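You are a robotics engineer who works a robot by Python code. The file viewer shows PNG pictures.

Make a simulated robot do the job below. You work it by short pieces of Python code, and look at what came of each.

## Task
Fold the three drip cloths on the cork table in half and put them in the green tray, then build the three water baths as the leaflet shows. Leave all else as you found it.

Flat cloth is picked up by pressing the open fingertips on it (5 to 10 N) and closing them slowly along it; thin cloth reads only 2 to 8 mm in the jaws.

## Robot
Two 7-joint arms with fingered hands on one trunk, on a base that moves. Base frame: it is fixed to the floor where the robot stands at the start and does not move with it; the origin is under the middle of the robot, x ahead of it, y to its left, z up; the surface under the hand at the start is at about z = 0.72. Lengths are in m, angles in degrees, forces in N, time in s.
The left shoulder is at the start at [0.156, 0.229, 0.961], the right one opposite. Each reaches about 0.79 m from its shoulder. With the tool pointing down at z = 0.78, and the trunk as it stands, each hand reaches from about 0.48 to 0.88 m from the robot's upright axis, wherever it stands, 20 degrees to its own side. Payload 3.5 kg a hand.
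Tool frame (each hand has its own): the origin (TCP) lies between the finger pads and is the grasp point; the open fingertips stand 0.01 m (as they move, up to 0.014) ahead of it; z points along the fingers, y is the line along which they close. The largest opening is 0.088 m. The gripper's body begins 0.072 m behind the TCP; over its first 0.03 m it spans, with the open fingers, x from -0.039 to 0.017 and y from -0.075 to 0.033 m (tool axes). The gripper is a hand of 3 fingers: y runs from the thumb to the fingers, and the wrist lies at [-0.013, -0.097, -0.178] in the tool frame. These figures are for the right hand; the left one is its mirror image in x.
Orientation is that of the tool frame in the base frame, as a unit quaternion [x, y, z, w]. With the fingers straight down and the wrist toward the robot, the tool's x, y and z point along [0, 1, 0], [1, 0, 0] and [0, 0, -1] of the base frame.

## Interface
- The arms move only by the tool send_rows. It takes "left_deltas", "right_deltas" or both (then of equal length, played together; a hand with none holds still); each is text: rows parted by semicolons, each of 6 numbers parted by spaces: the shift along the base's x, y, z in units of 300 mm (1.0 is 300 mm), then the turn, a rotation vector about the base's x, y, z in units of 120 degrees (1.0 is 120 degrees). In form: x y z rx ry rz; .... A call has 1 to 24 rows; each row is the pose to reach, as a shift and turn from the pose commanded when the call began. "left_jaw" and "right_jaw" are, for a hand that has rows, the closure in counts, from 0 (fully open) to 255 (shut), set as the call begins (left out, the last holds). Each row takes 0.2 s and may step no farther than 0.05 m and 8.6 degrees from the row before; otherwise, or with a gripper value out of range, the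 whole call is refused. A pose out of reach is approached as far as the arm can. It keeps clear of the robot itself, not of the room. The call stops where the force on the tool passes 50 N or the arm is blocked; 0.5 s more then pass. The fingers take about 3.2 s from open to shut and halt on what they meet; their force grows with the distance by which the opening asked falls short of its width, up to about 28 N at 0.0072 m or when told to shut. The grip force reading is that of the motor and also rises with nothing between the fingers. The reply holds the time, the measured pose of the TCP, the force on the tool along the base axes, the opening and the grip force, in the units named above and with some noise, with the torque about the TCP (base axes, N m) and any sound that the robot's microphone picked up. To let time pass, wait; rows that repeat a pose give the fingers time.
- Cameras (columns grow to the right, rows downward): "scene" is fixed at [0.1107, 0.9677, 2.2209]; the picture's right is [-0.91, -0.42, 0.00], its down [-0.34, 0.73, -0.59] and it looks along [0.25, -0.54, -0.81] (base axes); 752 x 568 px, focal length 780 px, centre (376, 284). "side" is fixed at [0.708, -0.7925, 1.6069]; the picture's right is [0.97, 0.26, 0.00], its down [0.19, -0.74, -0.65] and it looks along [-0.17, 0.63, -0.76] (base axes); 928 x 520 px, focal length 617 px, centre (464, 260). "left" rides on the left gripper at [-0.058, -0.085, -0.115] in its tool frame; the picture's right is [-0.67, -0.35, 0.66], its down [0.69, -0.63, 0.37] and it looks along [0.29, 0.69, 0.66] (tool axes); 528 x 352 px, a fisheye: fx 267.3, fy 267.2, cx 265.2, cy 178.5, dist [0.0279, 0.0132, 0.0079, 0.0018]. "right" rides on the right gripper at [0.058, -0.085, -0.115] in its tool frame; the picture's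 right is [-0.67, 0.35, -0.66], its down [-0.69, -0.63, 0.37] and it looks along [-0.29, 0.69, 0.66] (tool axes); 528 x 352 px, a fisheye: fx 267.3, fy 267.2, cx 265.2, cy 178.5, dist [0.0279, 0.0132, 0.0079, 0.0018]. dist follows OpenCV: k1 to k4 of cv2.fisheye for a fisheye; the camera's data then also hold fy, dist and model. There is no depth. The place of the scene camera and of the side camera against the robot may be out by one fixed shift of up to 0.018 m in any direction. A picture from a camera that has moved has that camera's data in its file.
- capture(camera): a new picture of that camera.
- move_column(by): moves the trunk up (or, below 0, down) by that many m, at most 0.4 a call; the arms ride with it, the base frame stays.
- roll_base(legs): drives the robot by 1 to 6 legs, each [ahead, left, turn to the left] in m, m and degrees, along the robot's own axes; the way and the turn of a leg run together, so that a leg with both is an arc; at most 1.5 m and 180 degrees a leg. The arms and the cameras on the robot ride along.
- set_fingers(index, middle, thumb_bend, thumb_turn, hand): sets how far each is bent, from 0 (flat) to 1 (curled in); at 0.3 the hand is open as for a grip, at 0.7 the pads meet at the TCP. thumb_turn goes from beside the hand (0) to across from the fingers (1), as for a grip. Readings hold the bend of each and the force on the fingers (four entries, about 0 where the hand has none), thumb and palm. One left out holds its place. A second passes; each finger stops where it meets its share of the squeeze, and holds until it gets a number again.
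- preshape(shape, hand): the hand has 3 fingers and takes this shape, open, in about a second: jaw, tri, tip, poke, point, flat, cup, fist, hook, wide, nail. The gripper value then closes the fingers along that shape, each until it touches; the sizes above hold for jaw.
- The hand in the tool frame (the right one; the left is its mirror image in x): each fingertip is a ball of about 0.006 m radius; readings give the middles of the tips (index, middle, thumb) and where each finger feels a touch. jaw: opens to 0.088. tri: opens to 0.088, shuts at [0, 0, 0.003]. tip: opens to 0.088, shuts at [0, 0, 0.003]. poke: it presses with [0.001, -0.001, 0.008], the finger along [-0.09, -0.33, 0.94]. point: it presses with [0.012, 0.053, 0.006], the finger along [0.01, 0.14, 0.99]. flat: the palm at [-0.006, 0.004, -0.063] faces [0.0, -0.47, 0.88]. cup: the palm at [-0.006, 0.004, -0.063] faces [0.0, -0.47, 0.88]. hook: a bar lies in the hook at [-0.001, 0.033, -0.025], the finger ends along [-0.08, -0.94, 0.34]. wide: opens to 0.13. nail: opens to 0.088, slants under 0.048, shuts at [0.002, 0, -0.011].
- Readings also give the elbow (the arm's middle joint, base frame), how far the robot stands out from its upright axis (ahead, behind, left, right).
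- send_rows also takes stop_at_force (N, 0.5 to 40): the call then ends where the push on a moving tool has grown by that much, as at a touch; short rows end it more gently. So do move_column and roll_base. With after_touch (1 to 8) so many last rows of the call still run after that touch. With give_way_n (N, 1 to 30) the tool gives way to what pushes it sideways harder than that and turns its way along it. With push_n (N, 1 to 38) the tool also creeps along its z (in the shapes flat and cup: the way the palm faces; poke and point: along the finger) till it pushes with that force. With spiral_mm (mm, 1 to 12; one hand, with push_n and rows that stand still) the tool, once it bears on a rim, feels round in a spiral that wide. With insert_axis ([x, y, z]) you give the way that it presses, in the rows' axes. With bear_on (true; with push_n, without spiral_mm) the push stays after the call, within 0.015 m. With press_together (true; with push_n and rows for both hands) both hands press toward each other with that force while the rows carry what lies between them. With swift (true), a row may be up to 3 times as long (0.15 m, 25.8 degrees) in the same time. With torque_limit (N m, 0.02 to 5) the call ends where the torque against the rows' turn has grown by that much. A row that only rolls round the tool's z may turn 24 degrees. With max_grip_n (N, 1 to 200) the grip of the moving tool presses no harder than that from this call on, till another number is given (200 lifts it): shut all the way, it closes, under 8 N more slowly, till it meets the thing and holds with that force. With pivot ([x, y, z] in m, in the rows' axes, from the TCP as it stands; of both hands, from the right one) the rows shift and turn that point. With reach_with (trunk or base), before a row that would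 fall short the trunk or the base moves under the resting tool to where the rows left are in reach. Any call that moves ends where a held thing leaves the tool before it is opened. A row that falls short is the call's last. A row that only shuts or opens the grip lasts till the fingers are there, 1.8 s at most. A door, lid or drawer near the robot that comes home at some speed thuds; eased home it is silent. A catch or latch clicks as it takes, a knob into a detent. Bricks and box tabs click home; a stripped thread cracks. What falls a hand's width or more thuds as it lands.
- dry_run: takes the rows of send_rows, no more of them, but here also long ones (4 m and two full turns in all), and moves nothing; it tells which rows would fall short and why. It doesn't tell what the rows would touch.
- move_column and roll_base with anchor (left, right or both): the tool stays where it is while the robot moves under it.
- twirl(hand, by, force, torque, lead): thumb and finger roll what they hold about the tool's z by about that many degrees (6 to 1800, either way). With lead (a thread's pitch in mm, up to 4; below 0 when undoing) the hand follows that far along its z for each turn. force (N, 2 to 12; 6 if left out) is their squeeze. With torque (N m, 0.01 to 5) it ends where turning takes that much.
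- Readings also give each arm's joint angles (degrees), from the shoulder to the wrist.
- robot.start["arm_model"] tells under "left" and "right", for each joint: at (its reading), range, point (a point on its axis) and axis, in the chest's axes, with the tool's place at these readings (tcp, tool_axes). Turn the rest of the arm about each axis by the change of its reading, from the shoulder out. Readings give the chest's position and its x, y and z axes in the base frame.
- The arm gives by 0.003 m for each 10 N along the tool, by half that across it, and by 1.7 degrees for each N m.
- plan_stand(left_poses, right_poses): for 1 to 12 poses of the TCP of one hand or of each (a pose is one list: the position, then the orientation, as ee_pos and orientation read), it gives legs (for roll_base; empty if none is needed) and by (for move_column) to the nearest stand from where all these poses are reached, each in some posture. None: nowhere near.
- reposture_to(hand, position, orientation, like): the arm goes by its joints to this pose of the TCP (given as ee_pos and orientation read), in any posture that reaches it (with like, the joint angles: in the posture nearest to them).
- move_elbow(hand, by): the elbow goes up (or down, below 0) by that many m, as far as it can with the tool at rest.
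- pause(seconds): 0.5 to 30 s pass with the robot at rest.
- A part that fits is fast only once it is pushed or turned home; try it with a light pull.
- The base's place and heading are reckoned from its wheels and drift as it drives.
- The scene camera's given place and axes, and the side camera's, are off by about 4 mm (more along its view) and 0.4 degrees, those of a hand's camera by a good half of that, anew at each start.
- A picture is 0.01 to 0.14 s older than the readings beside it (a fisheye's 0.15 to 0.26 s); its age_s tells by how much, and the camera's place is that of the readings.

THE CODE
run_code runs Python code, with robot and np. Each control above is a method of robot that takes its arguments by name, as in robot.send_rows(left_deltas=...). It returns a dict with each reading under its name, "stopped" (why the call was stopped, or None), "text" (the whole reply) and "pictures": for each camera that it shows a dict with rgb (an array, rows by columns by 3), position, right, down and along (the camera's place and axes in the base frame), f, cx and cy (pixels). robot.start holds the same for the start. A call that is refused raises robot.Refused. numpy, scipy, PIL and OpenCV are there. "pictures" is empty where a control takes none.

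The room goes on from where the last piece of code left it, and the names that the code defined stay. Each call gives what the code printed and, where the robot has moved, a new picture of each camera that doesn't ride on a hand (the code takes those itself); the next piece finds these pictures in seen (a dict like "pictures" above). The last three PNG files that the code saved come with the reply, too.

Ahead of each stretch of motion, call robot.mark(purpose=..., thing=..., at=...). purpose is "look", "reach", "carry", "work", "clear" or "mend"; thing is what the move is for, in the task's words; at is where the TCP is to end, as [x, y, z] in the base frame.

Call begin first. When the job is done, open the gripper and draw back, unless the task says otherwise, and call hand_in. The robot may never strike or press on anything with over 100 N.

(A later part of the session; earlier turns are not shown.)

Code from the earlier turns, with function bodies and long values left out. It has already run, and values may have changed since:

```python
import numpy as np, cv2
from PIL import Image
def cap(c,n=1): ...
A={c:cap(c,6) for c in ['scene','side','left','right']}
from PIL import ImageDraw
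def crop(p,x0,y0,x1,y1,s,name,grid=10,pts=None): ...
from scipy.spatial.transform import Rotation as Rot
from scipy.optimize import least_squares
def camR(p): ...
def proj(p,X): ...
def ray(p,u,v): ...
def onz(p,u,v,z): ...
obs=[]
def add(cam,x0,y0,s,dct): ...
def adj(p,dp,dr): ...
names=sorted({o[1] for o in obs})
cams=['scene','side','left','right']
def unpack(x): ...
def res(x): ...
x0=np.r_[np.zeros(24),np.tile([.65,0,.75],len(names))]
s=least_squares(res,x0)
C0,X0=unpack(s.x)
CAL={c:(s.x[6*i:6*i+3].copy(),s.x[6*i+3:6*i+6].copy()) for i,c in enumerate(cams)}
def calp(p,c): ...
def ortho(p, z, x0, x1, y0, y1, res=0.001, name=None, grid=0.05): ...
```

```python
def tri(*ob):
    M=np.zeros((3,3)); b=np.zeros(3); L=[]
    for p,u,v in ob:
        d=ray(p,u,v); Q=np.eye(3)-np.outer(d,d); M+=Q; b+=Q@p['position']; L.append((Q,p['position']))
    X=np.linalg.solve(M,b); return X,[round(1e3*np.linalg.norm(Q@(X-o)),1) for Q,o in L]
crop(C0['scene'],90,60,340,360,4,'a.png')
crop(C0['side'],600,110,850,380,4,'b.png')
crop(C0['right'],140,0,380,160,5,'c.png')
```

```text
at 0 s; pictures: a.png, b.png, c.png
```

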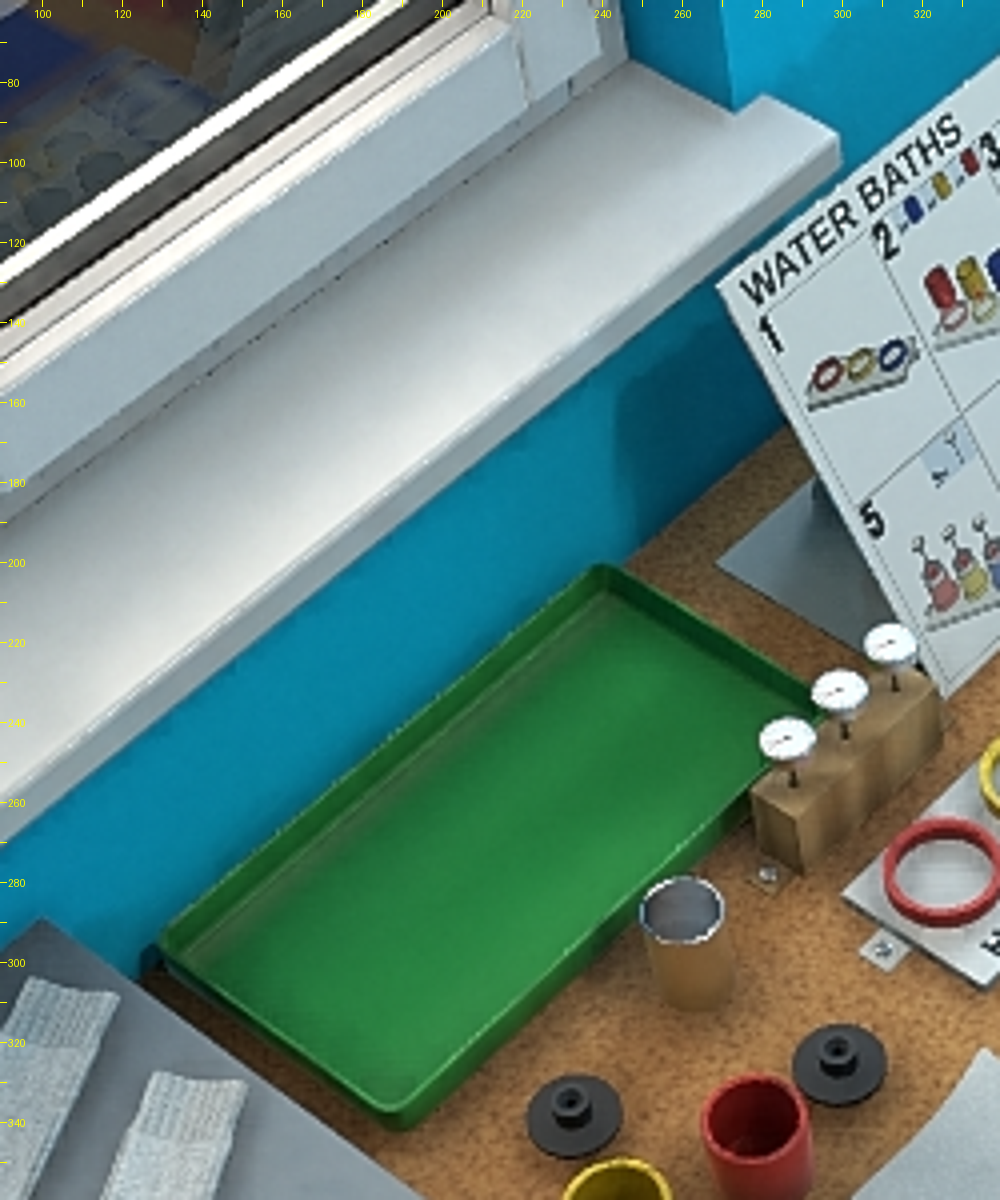

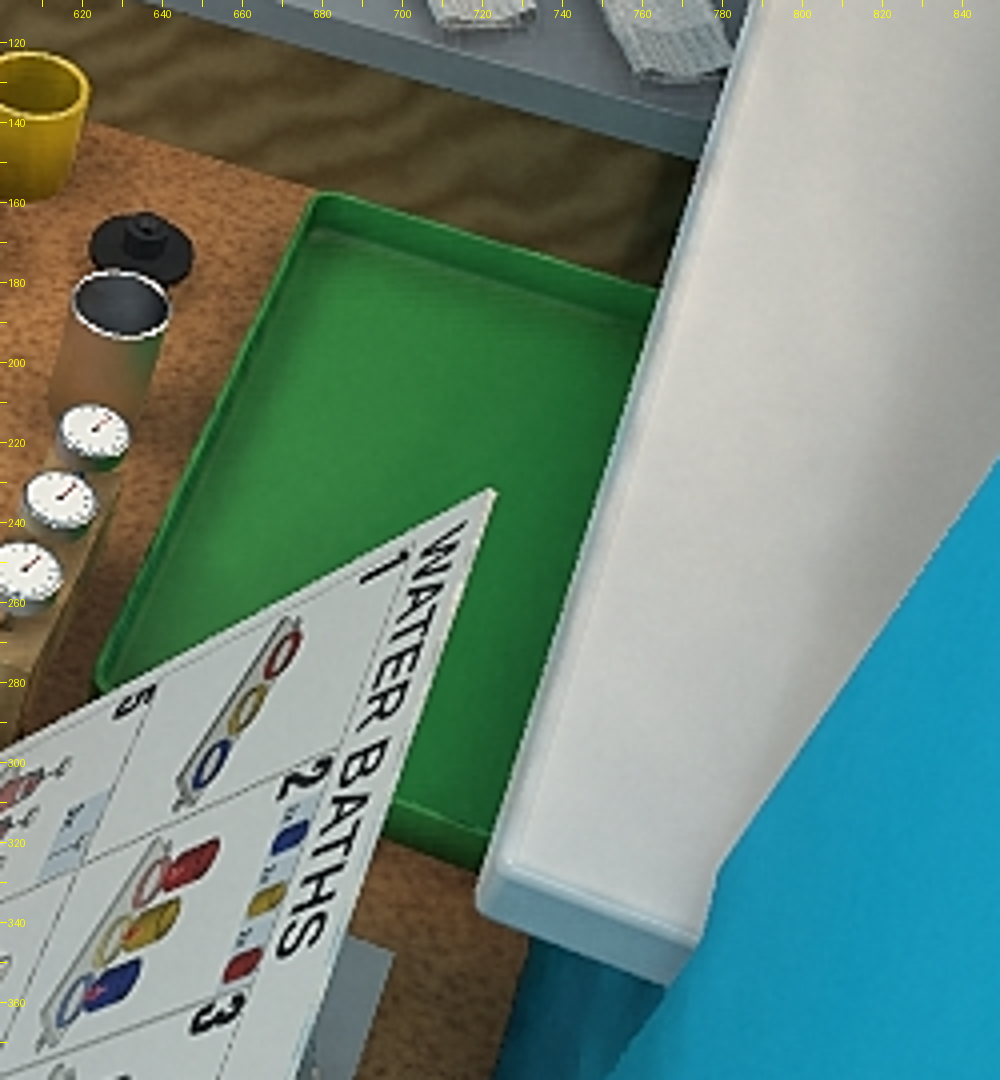

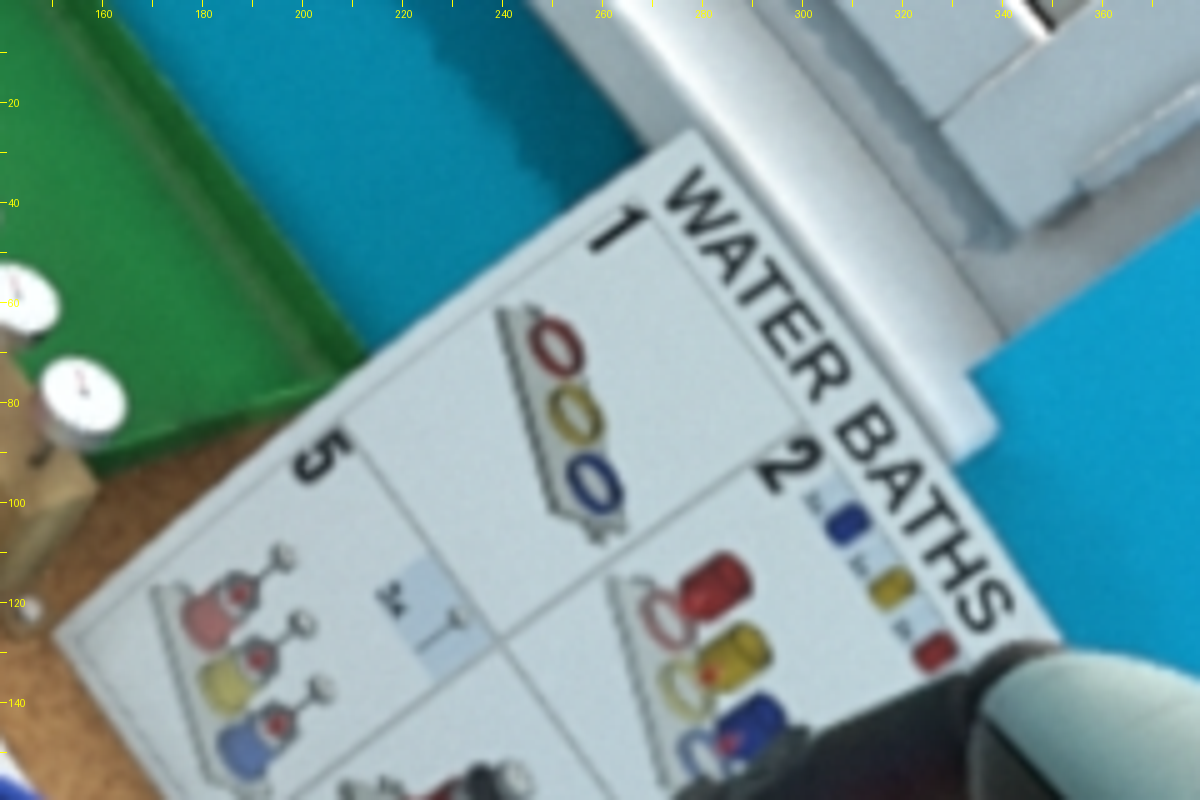

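```python
def cp(x0,y0,s,X,Y): return (X/s+x0-.5,Y/s+y0-.5)
d=X0['HF']-X0['CF']+X0['HN']-X0['CN']; TH=np.arctan2(d[1],d[0])-np.pi/2; print('table yaw',np.degrees(TH))
U=np.array([np.cos(TH),np.sin(TH),0]); V=np.array([-np.sin(TH),np.cos(TH),0]); Z=np.array([0,0,1.])
def T(X): X=np.asarray(X); return np.round([X@U,X@V,X[2]],4)
def B(u,v,z): return u*U+v*V+z*Z
S,D,L,R_=C0['scene'],C0['side'],C0['left'],C0['right']
for n,ob in dict(
 sill=[(S,*cp(90,60,4,838,133)),(D,*cp(600,110,4,493,862))],
 leafTL=[(S,*cp(90,60,4,716,287)),(D,*cp(600,110,4,492,488)),(R_,*cp(140,0,5,692,127))],
 leafBL=[(S,*cp(90,60,4,948,695)),(R_,*cp(140,0,5,55,635))],
 leafTR=[(S,*cp(260,30,6,724,66)),(D,*cp(410,220,4,865,1170))],
 trayNL=[(S,*cp(90,60,4,396,1115)),(D,*cp(600,110,4,314,191))],
 trayFR=[(S,*cp(90,60,4,603,560)),(L,*cp(0,0,2,645,86))],
 trayFL=[(S,*cp(90,60,4,156,945)),(L,*cp(220,40,4,25,337))],
 ).items():
    X,e=tri(*ob); print(n,np.round(X,3),T(X),e)
print('trayNR',T(onz(D,*cp(600,110,4,92,682),0.745)))
for n in names: print(n,T(X0[n]))
CL={'w':[(0.668,0.350),(0.615,0.109),(0.424,0.409),(0.366,0.168)],'b':[(0.610,0.060),(0.542,-0.180),(0.362,0.125),(0.299,-0.110)],'r':[(0.539,-0.213),(0.488,-0.457),(0.292,-0.158),(0.242,-0.404)]}
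print(T(onz(L,*cp(0,0,2,812,668),0.718)),T(onz(L,*cp(0,0,2,855,639),0.718)))
for k,v in CL.items(): print(k,[T([*p,0])[:2].tolist() for p in v])
print('table corners',T([0.408,0.448,0]),T([0.215,-0.415,0]),T([0.99,-0.15,0]))
# neighbouring tables
print('grey', tri((S,313,447),(D,513,66)), 'white', onz(D,200,374,0.8))
```

```text
table yaw -12.680670295237231
sill [ 0.901 -0.297  0.976] [ 0.9443 -0.0921  0.9756] [np.float64(0.4), np.float64(0.4)]
leafTL [ 0.899 -0.144  0.983] [0.9082 0.057  0.9828] [np.float64(0.9), np.float64(0.2), np.float64(0.8)]
leafBL [ 0.749 -0.113  0.726] [0.7555 0.0541 0.726 ] [np.float64(0.3), np.float64(0.3)]
leafTR [ 0.805 -0.555  0.982] [ 0.9074 -0.3643  0.9821] [np.float64(1.0), np.float64(1.0)]
trayNL [0.882 0.301 0.747] [0.7942 0.4875 0.7467] [np.float64(0.1), np.float64(0.1)]
trayFR [ 0.989 -0.105  0.747] [0.9878 0.1147 0.7466] [np.float64(1.6), np.float64(1.6)]
trayFL [1.072 0.26  0.747] [0.989  0.4888 0.7468] [np.float64(0.8), np.float64(0.8)]
trayNR [0.7949 0.1159 0.745 ]
CF [ 0.7074 -0.0581  0.7269]
CN [ 0.5977 -0.0584  0.7273]
HF [0.707  0.2118 0.7286]
HN [0.5981 0.2113 0.7284]
bFL [0.5816 0.1928 0.7184]
bFR [ 0.5686 -0.0568  0.7179]
blu [ 0.6794 -0.2981  0.7729]
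c1 [ 0.6256 -0.212   0.7878]
c2 [ 0.7153 -0.1769  0.7882]
cL [0.7374 0.3072 0.7898]
d1 [0.7564 0.1914 0.817 ]
d2 [0.7565 0.1456 0.8165]
d3 [0.7566 0.0993 0.8164]
lA [0.629  0.3043 0.7438]
lB [0.7247 0.4216 0.7445]
lC [ 0.6069 -0.1305  0.7434]
rFL [ 0.5727 -0.0895  0.7177]
rb [ 0.6638 -0.0134  0.7389]
red [0.6194 0.3801 0.7759]
rr [0.6639 0.1675 0.7399]
ry [0.664  0.077  0.7398]
sC [ 0.6636 -0.0702  0.7215]
sH [0.6633 0.2256 0.7223]
wFR [0.576  0.2412 0.7193]
yel [0.6411 0.4657 0.7764]
[0.322  0.2463 0.718 ] [0.3301 0.2092 0.718 ]
w [[0.5749, 0.4881], [0.5761, 0.2413], [0.3239, 0.4921], [0.3202, 0.2442]]
b [[0.582, 0.1924], [0.5683, -0.0566], [0.3257, 0.2014], [0.3159, -0.0417]]
r [[0.5726, -0.0895], [0.5764, -0.3387], [0.3196, -0.09], [0.3248, -0.341]]
table corners [0.2997 0.5266 0.    ] [ 0.3009 -0.3577  0.    ] [0.9988 0.071  0.    ]
grey (array([0.49184221, 0.44307447, 0.81541545]), [np.float64(0.2), np.float64(0.2)]) white [ 0.21079258 -0.44594877  0.8       ]
at 0 s; pictures: none, as the robot has not moved
```

```python
AM=robot.start['arm_model']
def fk(h,q,full=False):
    m=AM[h]; R=np.eye(3); t=np.zeros(3); pts=[]; axs=[]
    for i in range(7):
        a=np.array(m['axis'][i]); a=a/np.linalg.norm(a); p=np.array(m['point'][i])
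        pts.append(R@p+t); axs.append(R@a)
        Ri=Rot.from_rotvec(a*np.radians(q[i]-m['at'][i])).as_matrix()
        t=R@(p-Ri@p)+t; R=R@Ri
    tp=R@np.array(m['tcp'])+t; Rt=R@np.array(m['tool_axes']).T
    return (tp,Rt,np.array(pts),np.array(axs)) if full else (tp,Rt)
st=robot.start
CHp=np.array(st['chest position']); CHR=np.array(st['chest axes']).T
for h in ['left','right']:
    tp,Rt,pts,ax=fk(h,st[h+'_joint angles'],True); print(CHR@tp+CHp, np.round(pts@CHR.T+CHp,3))
    print(np.round((pts-tp)@Rt,3))
R0=np.array([[0,1,0],[1,0,0],[0,0,-1.]])
def ori(yaw=0,lean=0,roll=0):
    # yaw: heading of tool y in table axes (deg, left +); lean: fingers swing toward that heading; roll: about heading
    return Rot.from_euler('z',TH+np.radians(yaw)).as_matrix()@Rot.from_euler('x',np.radians(roll)).as_matrix()@Rot.from_euler('y',-np.radians(lean)).as_matrix()@R0
def pose(p,R): return [*map(float,p),*map(float,Rot.from_matrix(R).as_quat())]
for nm,vc in dict(w=.367,b=.074,r=-.215).items():
    r=robot.plan_stand(left_poses=[pose(B(.45,vc+.1,.725),ori())],right_poses=[pose(B(.45,vc-.1,.725),ori())]); print(nm,r['text'])
for ln in [0,20,40]:
    r=robot.plan_stand(left_poses=[pose(B(.94,.402,.82),ori(0,ln))],right_poses=[pose(B(.94,.202,.82),ori(0,ln))]); print(ln,r['text'])
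crop(C0['scene'],440,280,752,568,3.5,'a.png')
crop(C0['side'],80,110,400,400,3.5,'b.png')
```

```text
[0.44332863 0.12041197 1.03061117] [[0.131 0.173 0.933]
 [0.155 0.229 0.961]
 [0.204 0.29  1.007]
 [0.327 0.41  1.132]
 [0.346 0.324 1.171]
 [0.346 0.133 1.208]
 [0.379 0.133 1.164]]
[[ 0.054 -0.312  0.096]
 [ 0.11  -0.288  0.068]
 [ 0.17  -0.239  0.022]
 [ 0.29  -0.115 -0.103]
 [ 0.204 -0.096 -0.142]
 [ 0.013 -0.097 -0.178]
 [ 0.013 -0.064 -0.134]]
[ 0.51200563 -0.24989031  1.03522887] [[ 0.132 -0.173  0.933]
 [ 0.155 -0.229  0.961]
 [ 0.183 -0.308  0.996]
 [ 0.265 -0.478  1.094]
 [ 0.324 -0.42   1.144]
 [ 0.415 -0.263  1.213]
 [ 0.448 -0.263  1.169]]
[[ 0.077 -0.381  0.102]
 [ 0.02  -0.357  0.073]
 [-0.058 -0.33   0.038]
 [-0.228 -0.247 -0.06 ]
 [-0.17  -0.188 -0.109]
 [-0.013 -0.097 -0.178]
 [-0.013 -0.064 -0.134]]
w legs: []
by: 0.0
b legs: []
by: 0.1
r legs: [[0.0, 0.0, -15.0]]
by: 0.0
0 legs: None
by: None
20 legs: [[0.15, 0.075, 0.0]]
by: 0.0
40 legs: [[0.15, 0.15, 0.0]]
by: 0.0
at 0 s; pictures: scene, side, a.png, b.png
```

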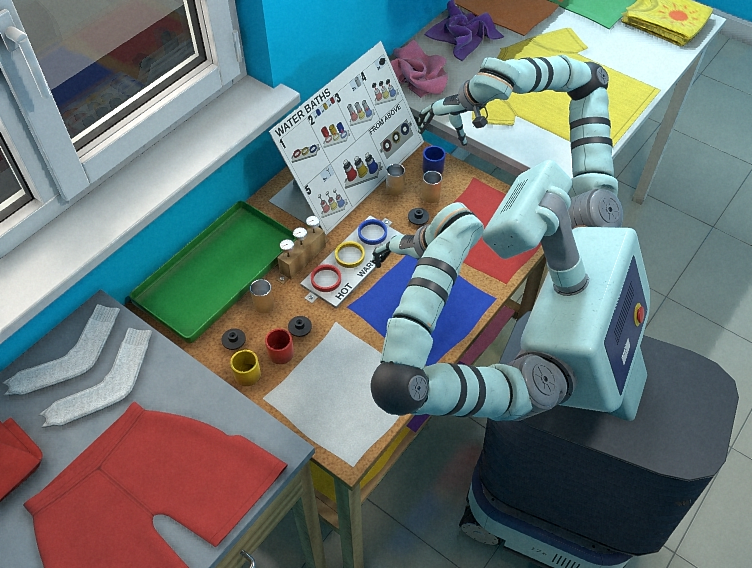

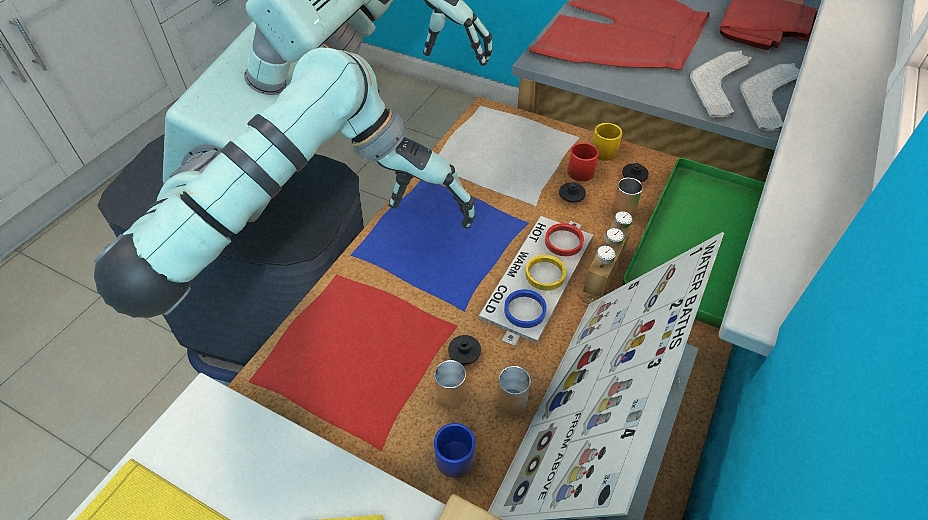

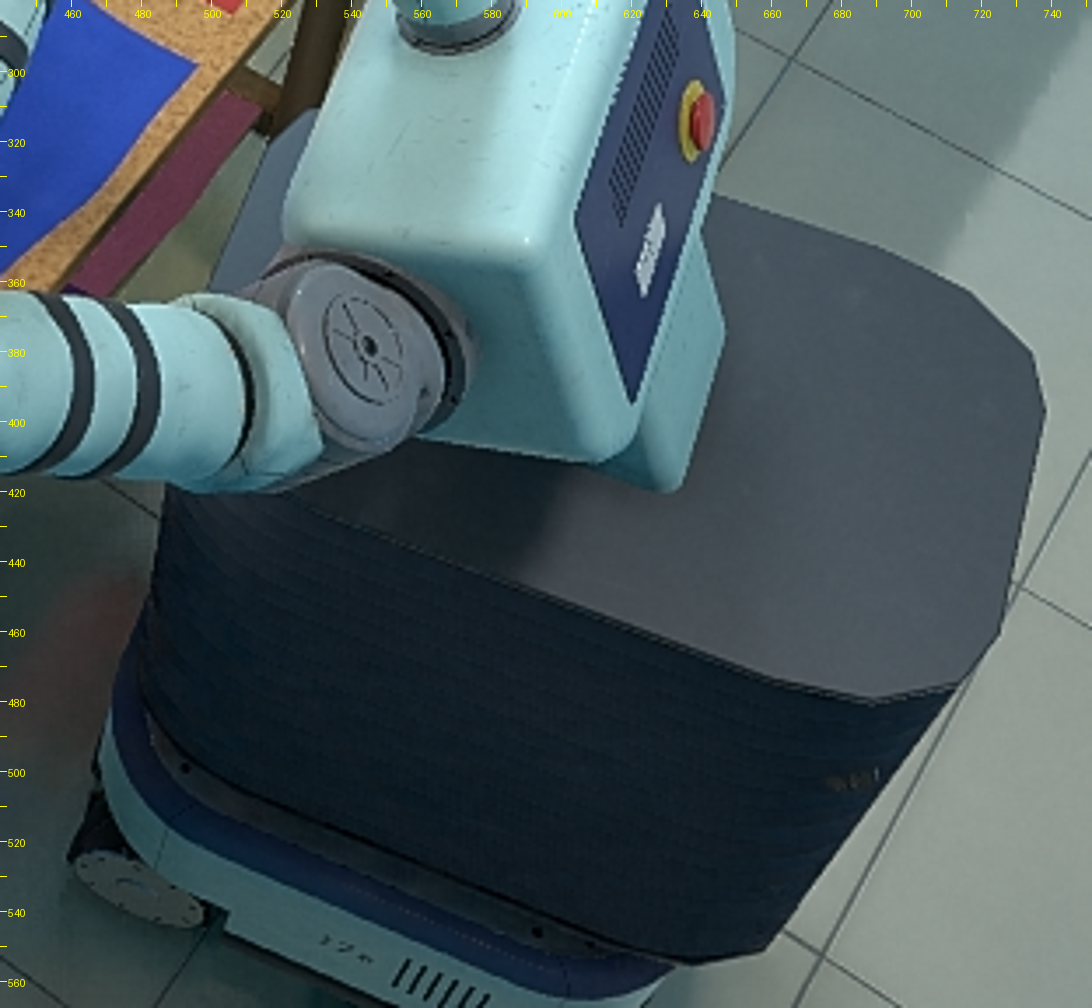

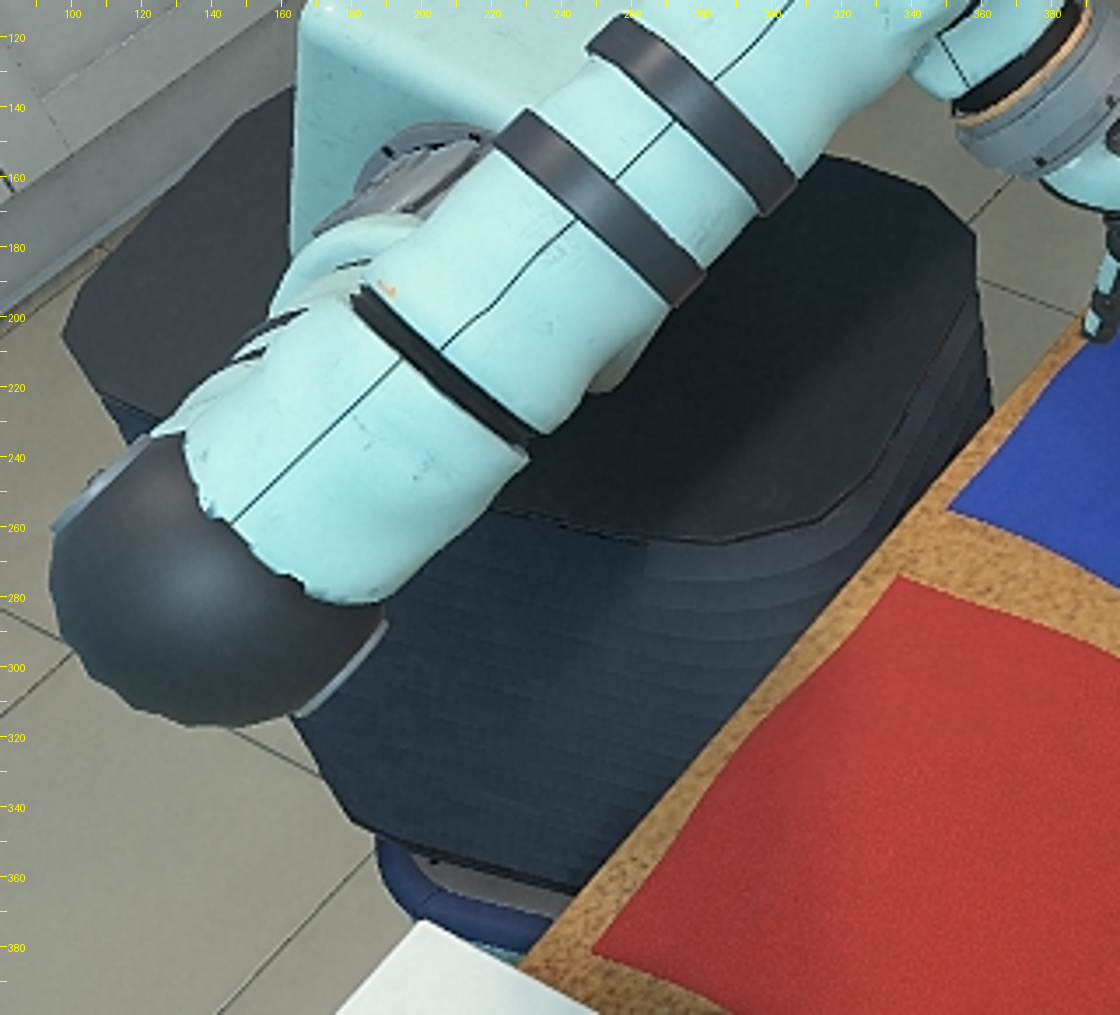

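```python
# bellows top: right-front vertices seen in both
for z in [0.55,0.6,0.65,0.7]:
    print(z,[np.round(onz(D,*cp(80,110,3.5,*p),z)[:2],3).tolist() for p in [(720,543),(818,522),(872,474),(975,290),(975,236),(930,188),(62,337),(78,286)]])
    print('  ',[np.round(onz(S,*cp(440,280,3.5,*p),z)[:2],3).tolist() for p in [(308,110),(270,140),(875,703),(958,686),(1000,632),(1045,410),(1033,352)]])
print('white table', tri((D,200,374),(S,*cp(340,130,5,1100,300)))) 
def rows_from(h,poses,st):
    p0=np.array(st[h+'_ee_pos']); R0_=Rot.from_quat(st[h+'_orientation'])
    out=[]
    for p,R in poses:
        rv=(Rot.from_matrix(R)*R0_.inv()).as_rotvec()
        out.append(' '.join(f'{x:.5f}' for x in [*((np.asarray(p)-p0)/.3),*(np.degrees(rv)/120)]))
    return '; '.join(out)
def virt(su,sv,u,v,z,R):
    # pose relative to a stand (su,sv) facing the table -> present base frame
    Rz=Rot.from_euler('z',-TH).as_matrix()
    return np.array([u-su,v-sv,z]),Rz@R
for su in [0,-.04,-.08]:
    r=robot.dry_run(left_deltas=rows_from('left',[virt(su,0,.45,.1,z,ori()) for z in (.85,.72,.9)],st),right_deltas=rows_from('right',[virt(su,0,.45,-.1,z,ori()) for z in (.85,.72,.9)],st)); print(su,r['text'])
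for ln in [20,30,45]:
    r=robot.dry_run(left_deltas=rows_from('left',[virt(0.03,0,u,.1,z,ori(0,ln)) for u,z in ((.7,.95),(.85,.92),(.9,.86),(.945,.82))],st),right_deltas=rows_from('right',[virt(0.03,0,u,-.1,z,ori(0,ln)) for u,z in ((.7,.95),(.85,.92),(.9,.86),(.945,.82))],st)); print(ln,r['text'])
crop(C0['scene'],280,320,530,568,4,'a.png')
crop(C0['scene'],400,0,740,250,3,'b.png')
```

```text
0.55 [[0.094, -0.043], [0.147, -0.011], [0.164, 0.036], [0.165, 0.216], [0.145, 0.269], [0.094, 0.31], [-0.428, 0.011], [-0.45, 0.058]]
   [[0.234, -0.224], [0.251, -0.187], [-0.238, 0.064], [-0.284, 0.03], [-0.302, -0.019], [-0.301, -0.196], [-0.286, -0.239]]
0.6 [[0.123, -0.079], [0.173, -0.048], [0.19, -0.003], [0.191, 0.169], [0.172, 0.219], [0.123, 0.258], [-0.374, -0.027], [-0.395, 0.018]]
   [[0.231, -0.188], [0.247, -0.152], [-0.227, 0.091], [-0.272, 0.058], [-0.289, 0.011], [-0.289, -0.161], [-0.274, -0.202]]
0.65 [[0.152, -0.114], [0.2, -0.085], [0.216, -0.042], [0.217, 0.121], [0.198, 0.168], [0.152, 0.205], [-0.32, -0.065], [-0.34, -0.022]]
   [[0.227, -0.152], [0.243, -0.117], [-0.217, 0.118], [-0.26, 0.087], [-0.277, 0.041], [-0.276, -0.126], [-0.262, -0.166]]
0.7 [[0.181, -0.15], [0.227, -0.122], [0.242, -0.082], [0.243, 0.073], [0.225, 0.118], [0.181, 0.153], [-0.266, -0.103], [-0.284, -0.063]]
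   [[0.224, -0.116], [0.239, -0.083], [-0.206, 0.146], [-0.248, 0.115], [-0.264, 0.071], [-0.264, -0.091], [-0.25, -0.13]]
white table (array([ 0.23801779, -0.44027   ,  0.80279971]), [np.float64(24.3), np.float64(24.3)])
0 left hand would fall short: row 2, 3 (row 2: joint 4, 6 at its end (1 is at the shoulder); short by 0.102 m and 0.0 degrees; another posture of the arm reaches the last pose; with reach_with the robot looks for a place from which the rows are in reach)
right hand would fall short: row 2, 3 (row 2: joint 4, 5 at its end (1 is at the shoulder); short by 0.109 m and 0.0 degrees; another posture of the arm reaches the last pose; with reach_with the robot looks for a place from which the rows are in reach)
left fingertips at the last pose, as now bent (base frame): [[0.498, 0.095, 0.899], [0.499, 0.109, 0.898], [0.399, 0.1, 0.9]]
right fingertips at the last pose, as now bent (base frame): [[0.498, -0.095, 0.9], [0.499, -0.109, 0.899], [0.399, -0.1, 0.901]]
-0.04 every row is in reach
left fingertips at the last pose, as now bent (base frame): [[0.538, 0.095, 0.899], [0.539, 0.109, 0.898], [0.439, 0.1, 0.9]]
right fingertips at the last pose, as now bent (base frame): [[0.538, -0.095, 0.9], [0.539, -0.109, 0.899], [0.439, -0.1, 0.901]]
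-0.08 every row is in reach
left fingertips at the last pose, as now bent (base frame): [[0.578, 0.095, 0.899], [0.579, 0.109, 0.898], [0.479, 0.1, 0.9]]
right fingertips at the last pose, as now bent (base frame): [[0.578, -0.095, 0.9], [0.579, -0.109, 0.899], [0.479, -0.1, 0.901]]
20 left hand would fall short: row 4 (row 4: the arm is stretched; short by 0.033 m and 0.0 degrees; the last pose is in reach with the trunk moved by -0.05 m; with reach_with the robot looks for a place from which the rows are in reach)
right hand would fall short: row 4 (row 4: the arm is stretched; short by 0.034 m and 0.0 degrees; the last pose is in reach with the trunk moved by -0.05 m; with reach_with the robot looks for a place from which the rows are in reach)
left fingertips at the last pose, as now bent (base frame): [[0.961, 0.095, 0.836], [0.962, 0.109, 0.836], [0.867, 0.1, 0.803]]
right fingertips at the last pose, as now bent (base frame): [[0.961, -0.095, 0.837], [0.962, -0.109, 0.836], [0.867, -0.1, 0.804]]
30 left hand would fall short: row 4 (row 4: the arm is stretched; short by 0.005 m and 0.0 degrees; the last pose is in reach with the trunk moved by -0.05 m; with reach_with the robot looks for a place from which the rows are in reach)
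right hand would fall short: row 4 (row 4: the arm is stretched; short by 0.005 m and 0.0 degrees; the last pose is in reach with the trunk moved by -0.05 m; with reach_with the robot looks for a place from which the rows are in reach)
left fingertips at the last pose, as now bent (base frame): [[0.957, 0.095, 0.844], [0.959, 0.109, 0.844], [0.871, 0.1, 0.796]]
right fingertips at the last pose, as now bent (base frame): [[0.957, -0.095, 0.844], [0.959, -0.109, 0.844], [0.871, -0.1, 0.796]]
45 right hand would fall short: row 1, 2, 3, 4 (row 1: joint 1, 5 at its end (1 is at the shoulder); short by 0.026 m and 5.0 degrees; another posture of the arm reaches the last pose; with reach_with the robot looks for a place from which the rows are in reach)
left fingertips at the last pose, as now bent (base frame): [[0.95, 0.095, 0.855], [0.951, 0.109, 0.855], [0.879, 0.1, 0.785]]
right fingertips at the last pose, as now bent (base frame): [[0.95, -0.095, 0.855], [0.951, -0.109, 0.855], [0.879, -0.1, 0.786]]
at 0 s; pictures: scene, side, a.png, b.png
```

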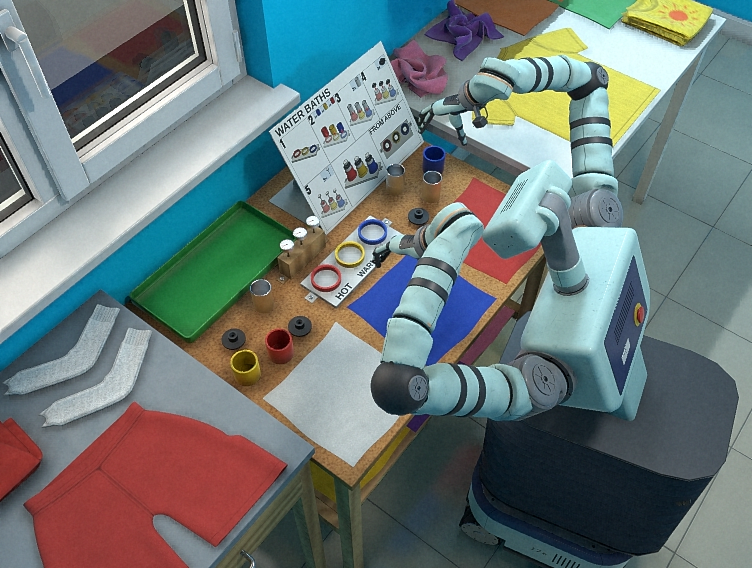

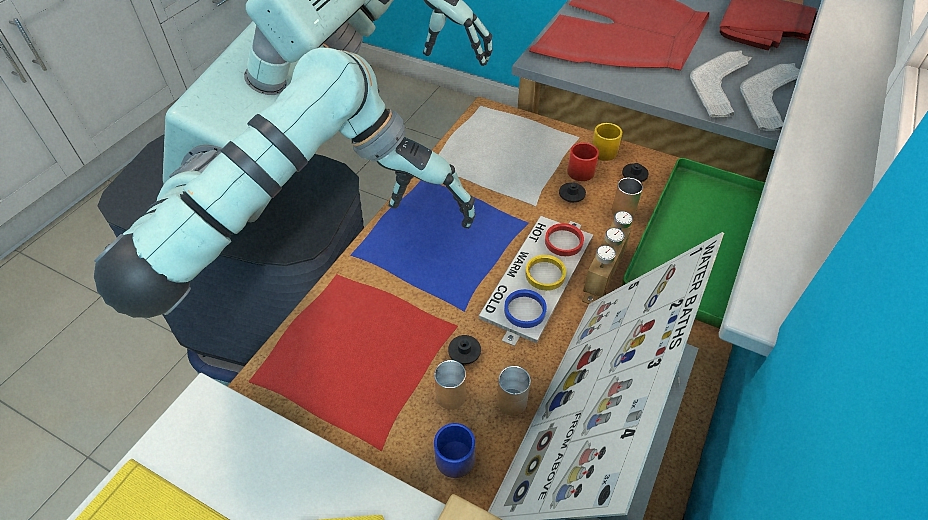

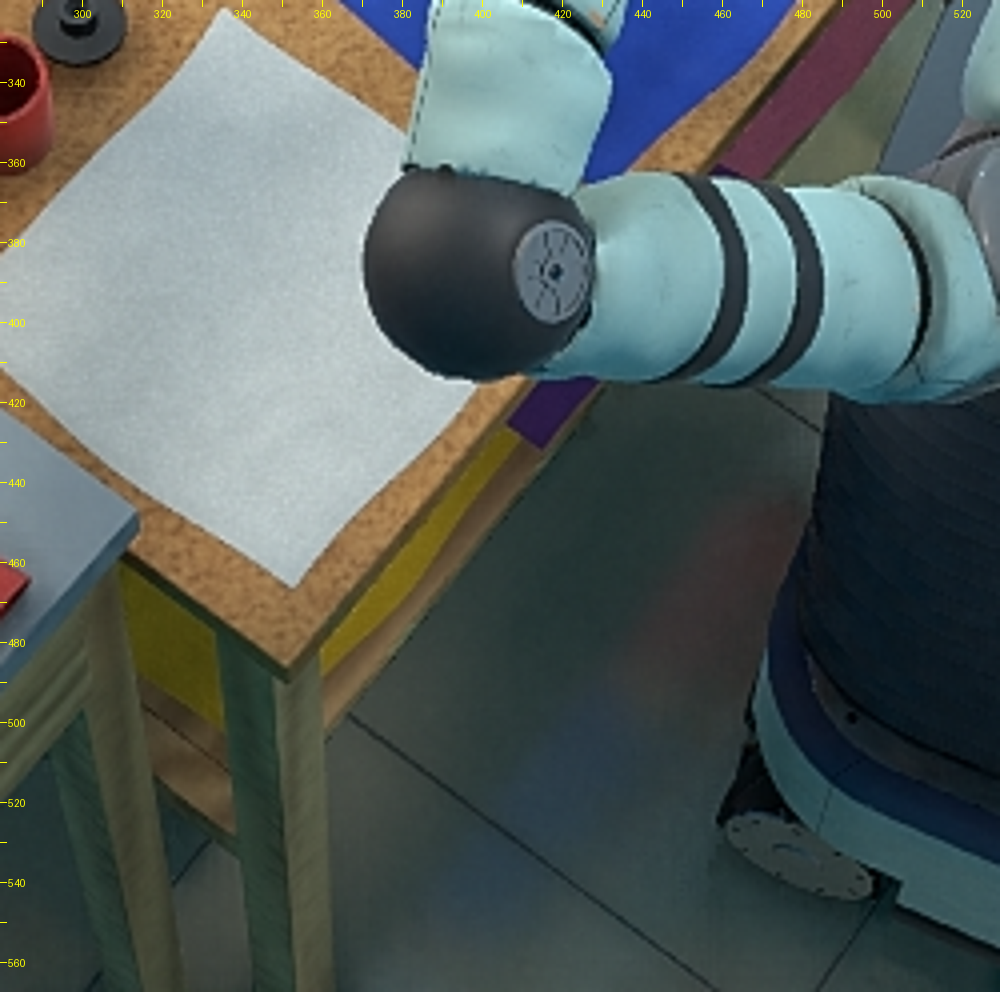

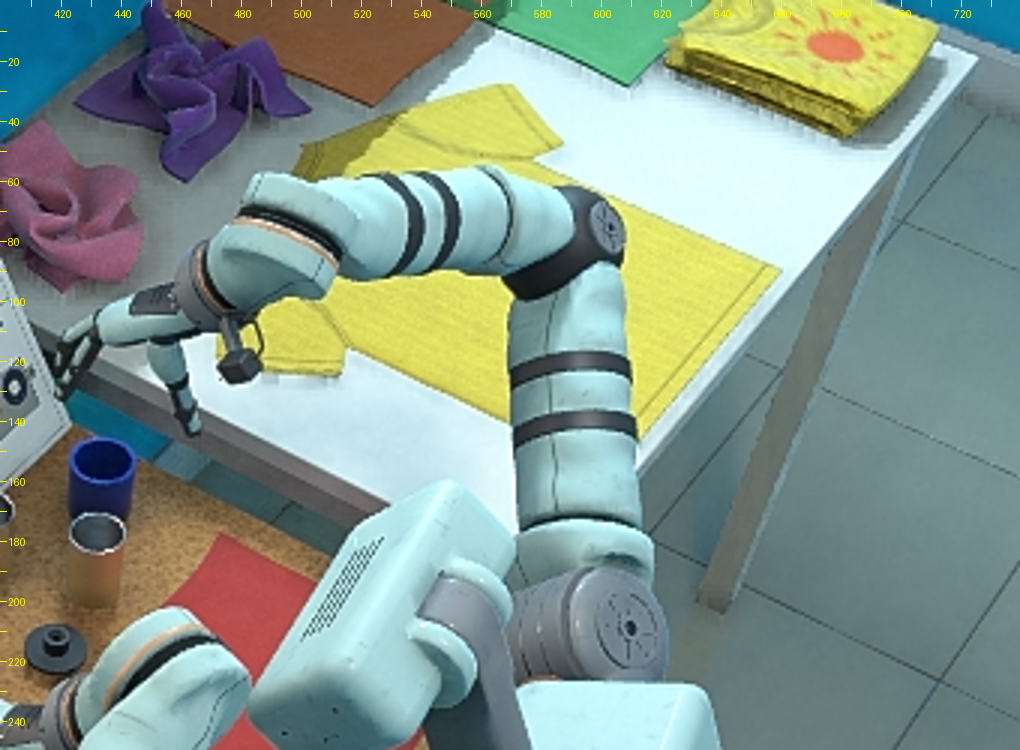

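```python
for z in [.76,.78,.8,.82,.84]:
    print(z,T(onz(S,466,140,z)),T(onz(S,528,168,z)),T(onz(D,200,374,z)),T(onz(D,440,505,z)))
print('cabinets',T(onz(D,10,300,0)),T(onz(D,160,190,0)))
ST=robot.start
def upd(r):
    global ST
    ST=r
    if r.get('stopped'): print('STOPPED:',r['stopped'])
    return r
# world (start frame) <-> odometry frame correction
COR=np.zeros(3)  # odom = Rz(COR[2]) world + COR[:2]
def Rz(a): return Rot.from_euler('z',a).as_matrix()
def W2O(X): return Rz(COR[2])@np.asarray(X,float)+np.r_[COR[:2],0]
def O2W(X): return Rz(COR[2]).T@(np.asarray(X,float)-np.r_[COR[:2],0])
def Pt(u,v,z): return W2O(B(u,v,z))
def Or(yaw=0,lean=0,roll=0): return Rz(COR[2])@ori(yaw,lean,roll)
def TO(X): return T(O2W(X))
def drive(u,v,head=0,**kw):
    x,y,h=ST['robot x, y, heading']; h=np.radians(h)
    d=Rz(-h)@(Pt(u,v,0)-[x,y,0]); th=TH+COR[2]+np.radians(head)-h
    if abs(th)<np.radians(.4): th=0; a=d[:2]
    else: a=np.linalg.solve(np.array([[np.sin(th),np.cos(th)-1],[1-np.cos(th),np.sin(th)]])/th,d[:2])
    r=upd(robot.roll_base(legs=[[float(a[0]),float(a[1]),float(np.degrees(th))]],**kw))
    x,y,h=r['robot x, y, heading']; print('stand',TO([x,y,0])[:2],round(h-np.degrees(TH+COR[2]),2)); return r
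def show(hs=('left','right')):
    for h in hs:
        print(h,'uvz',TO(ST[h+'_ee_pos']),'F',ST[h+'_wrist_force'],'w',ST[h+'_width'],'grip',ST[h+'_gripper_force'],'ff',ST[h+'_finger forces'],'elb',TO(ST[h+'_elbow']),'q',ST[h+'_joint angles'])
robot.mark(purpose='reach',thing='red drip cloth',at=Pt(.45,-.215,.725).tolist())
r=drive(-.10,-.215)
r=upd(robot.move_column(by=-0.05)); print(r['text']); show()
```

```text
0.76 [ 0.646  -0.4025  0.76  ] [ 0.4602 -0.4126  0.76  ] [ 0.2755 -0.3775  0.76  ] [ 0.7014 -0.3794  0.76  ]
0.78 [ 0.6357 -0.3836  0.78  ] [ 0.4525 -0.3936  0.78  ] [ 0.2895 -0.3831  0.78  ] [ 0.7053 -0.385   0.78  ]
0.8 [ 0.6254 -0.3647  0.8   ] [ 0.4447 -0.3745  0.8   ] [ 0.3035 -0.3888  0.8   ] [ 0.7092 -0.3906  0.8   ]
0.82 [ 0.6152 -0.3458  0.82  ] [ 0.437  -0.3555  0.82  ] [ 0.3175 -0.3945  0.82  ] [ 0.713  -0.3963  0.82  ]
0.84 [ 0.6049 -0.3269  0.84  ] [ 0.4293 -0.3364  0.84  ] [ 0.3316 -0.4001  0.84  ] [ 0.7169 -0.4019  0.84  ]
cabinets [-0.9953 -0.241   0.    ] [-0.9503  0.3651  0.    ]
stand [-0.1015 -0.2172] 0.38
time: 3.6
left_ee_pos: [0.3213, -0.1666, 0.968]
left_orientation: [0.777, 0.629, -0.008, -0.008]
left_wrist_force: [-0.7, -1.0, 0.9]
left_torque: [0.04, -0.1, 0.09]
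left_width: 0.0878
left_gripper_force: 0.1
left_shape: jaw
left_bend: [0.3, 0.3, 0.3, 0.97]
left_finger forces: [0.1, 0.0, 0.0, 0.1, 0.0, 0.1]
left_fingertips: [[-0.0055, 0.0483, 0.002], [0.0095, 0.0503, 0.0032], [-0.0013, -0.05, 0.0003]]
left_joint angles: [168.1, 76.9, -80.4, 124.8, 147.7, -118.0, 123.5]
left_elbow: [0.262, 0.145, 1.084]
right_ee_pos: [0.3016, -0.542, 0.9837]
right_orientation: [0.779, 0.627, 0.002, -0.002]
right_wrist_force: [-0.1, 0.1, -0.2]
right_torque: [0.09, 0.07, -0.01]
right_width: 0.0878
right_gripper_force: 0.0
right_shape: jaw
right_bend: [0.3, 0.3, 0.3, 0.97]
right_finger forces: [0.0, 0.0, 0.1, 0.1, 0.0, 0.0]
right_fingertips: [[0.0053, 0.0494, 0.0018], [-0.0091, 0.0499, 0.0025], [-0.0002, -0.0497, 0.0005]]
right_joint angles: [141.2, 93.7, -56.6, 116.4, -126.8, 127.7, -168.9]
right_elbow: [0.053, -0.723, 1.006]
trunk travel left (down, up): [0.0, 0.454]
robot x, y, heading: [-0.1466, -0.1895, -12.2]
stands out: [0.58, 0.25, 0.47, 0.55]
chest position: [-0.0231, -0.2153, 0.8842]
chest axes: [[0.8378, -0.1816, -0.5149], [0.2121, 0.9772, 0.0005], [0.5031, -0.1096, 0.8573]]
left uvz [ 0.35  -0.092  0.968] F [-0.7, -1.0, 0.9] w 0.0878 grip 0.1 ff [0.1, 0.0, 0.0, 0.1, 0.0, 0.1] elb [0.2238 0.199  1.084 ] q [168.1, 76.9, -80.4, 124.8, 147.7, -118.0, 123.5]
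right uvz [ 0.4132 -0.4626  0.9837] F [-0.1, 0.1, -0.2] w 0.0878 grip 0.0 ff [0.0, 0.0, 0.1, 0.1, 0.0, 0.0] elb [ 0.2104 -0.6937  1.006 ] q [141.2, 93.7, -56.6, 116.4, -126.8, 127.7, -168.9]
at 4 s; pictures: scene, side
```

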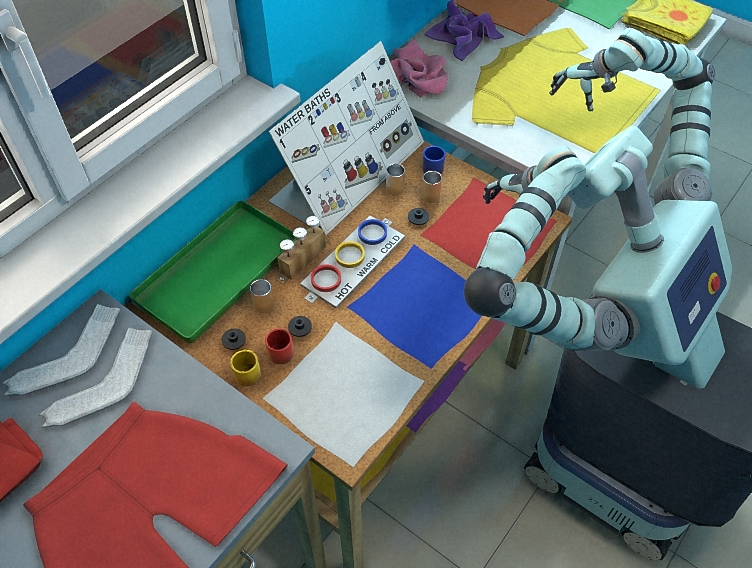

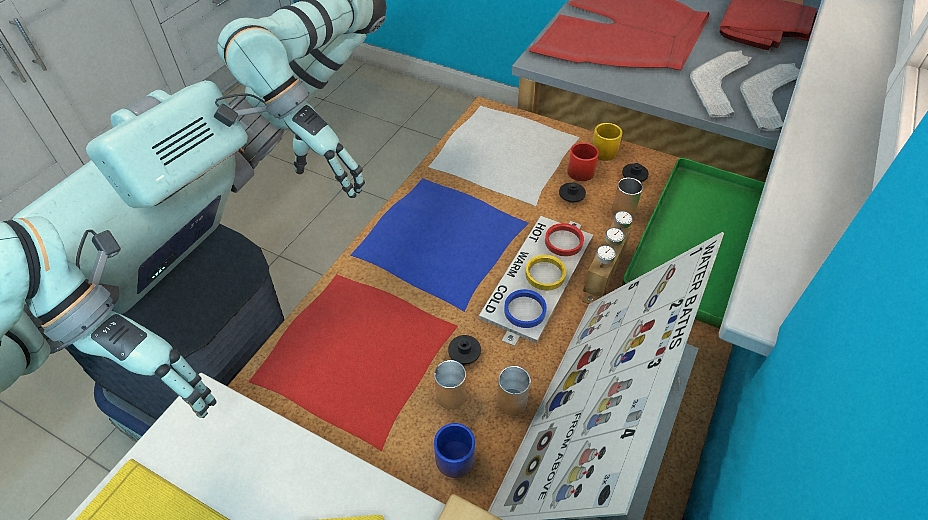

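```python
def hcap(c,n=3):
    p=cap(c,n)
    if c in ('left','right'):
        # mount correction (kept in camera axes), then odometry -> world
        dp,dr=MNT[c]; p=adj(p,camR(p)@dp,dr)
        q=dict(p); q['position']=O2W(p['position']); R=Rz(COR[2]).T@camR(p); q['right'],q['down'],q['along']=R.T; return q
    return calp(p,c)
MNT={c:(camR(A[c]).T@CAL[c][0],CAL[c][1]) for c in ['left','right']}
def orthoT(p,z,u0,u1,v0,v1,res=0.001,name=None,grid=0.05,raw=False):
    us=u1-(np.arange(int(round((u1-u0)/res)))+.5)*res; vs=v1-(np.arange(int(round((v1-v0)/res)))+.5)*res
    VV,UU=np.meshgrid(vs,us); X=UU.ravel()[:,None]*U+VV.ravel()[:,None]*V+z*Z
    uv=proj(p,X).astype(np.float32)
    im=cv2.remap(p['rgb'],uv[:,0].reshape(UU.shape),uv[:,1].reshape(UU.shape),cv2.INTER_CUBIC)
    if raw: return im
    I=Image.fromarray(im); d=ImageDraw.Draw(I,'RGBA')
    if grid:
        for x in np.arange(np.ceil(u0/grid)*grid,u1,grid):
            Y=(u1-x)/res; d.line([0,Y,I.width,Y],fill=(255,255,255,70)); d.text((2,Y-11),f'{x:.3f}',fill=(255,255,0,255))
        for y in np.arange(np.ceil(v0/grid)*grid,v1,grid):
            Xx=(v1-y)/res; d.line([Xx,0,Xx,I.height],fill=(255,255,255,70)); d.text((Xx+2,2),f'{y:.3f}',fill=(255,255,0,255))
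    if name: I.save(name)
    return I
def hcat(ims,name):
    W=sum(i.width for i in ims); H=max(i.height for i in ims); o=Image.new('RGB',(W,H)); x=0
    for i in ims: o.paste(i,(x,0)); x+=i.width
    o.save(name); return o
REF={c:hcap(c,8) for c in ['scene','side']}
H={c:hcap(c) for c in ['left','right']}
orthoT(REF['side'],.718,.28,.82,-.38,.55,.00075,'a.png')
orthoT(H['left'],.718,.28,.82,-.38,.55,.00075,'b.png')
orthoT(H['right'],.718,.28,.82,-.38,.55,.00075,'c.png')
def vr(su,dv,u,z,R):  # pose as seen from a stand su, put in the present stand
    x,y,h=ST['robot x, y, heading']; s=TO([x,y,0]); return Pt(u-su+s[0],s[1]+dv,z),R
r=robot.dry_run(left_deltas=rows_from('left',[vr(-.1,.1,.45,z,Or()) for z in (.85,.72,.9)],ST),right_deltas=rows_from('right',[vr(-.1,-.1,.45,z,Or()) for z in (.85,.72,.9)],ST)); print(r['text'])
for ln in [15,20,30]:
    path=((.6,.92),(.8,.92),(.9,.88),(.945,.81),(.87,.745))
    r=robot.dry_run(left_deltas=rows_from('left',[vr(0.025,.1,u,z,Or(0,ln)) for u,z in path],ST),right_deltas=rows_from('right',[vr(0.025,-.1,u,z,Or(0,ln)) for u,z in path],ST)); print(ln,r['text'].split('left fingertips')[0])
```

```text
every row is in reach
left fingertips at the last pose, as now bent (base frame): [[0.459, -0.228, 0.897], [0.463, -0.215, 0.897], [0.364, -0.202, 0.899]]
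right fingertips at the last pose, as now bent (base frame): [[0.418, -0.413, 0.898], [0.416, -0.427, 0.897], [0.32, -0.396, 0.899]]
15 left hand would fall short: row 4 (row 4: the arm is stretched; short by 0.06 m and 0.0 degrees; another posture of the arm reaches the last pose; with reach_with the robot looks for a place from which the rows are in reach)
right hand would fall short: row 4 (row 4: joint 7 at its end (1 is at the shoulder); short by 0.042 m and 0.0 degrees; another posture of the arm reaches the last pose; with reach_with the robot looks for a place from which the rows are in reach)

20 left hand would fall short: row 4 (row 4: the arm is stretched; short by 0.021 m and 0.0 degrees; another posture of the arm reaches the last pose; with reach_with the robot looks for a place from which the rows are in reach)
right hand would fall short: row 4 (row 4: the arm is stretched; short by 0.01 m and 0.0 degrees; another posture of the arm reaches the last pose; with reach_with the robot looks for a place from which the rows are in reach)

30 left hand would fall short: row 1 (row 1: the arm would meet the robot's body; short by 0.121 m and 28.0 degrees; another posture of the arm reaches the last pose; with reach_with the robot looks for a place from which the rows are in reach)
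at 4 s; pictures: scene, side, a.png, b.png, c.png
```

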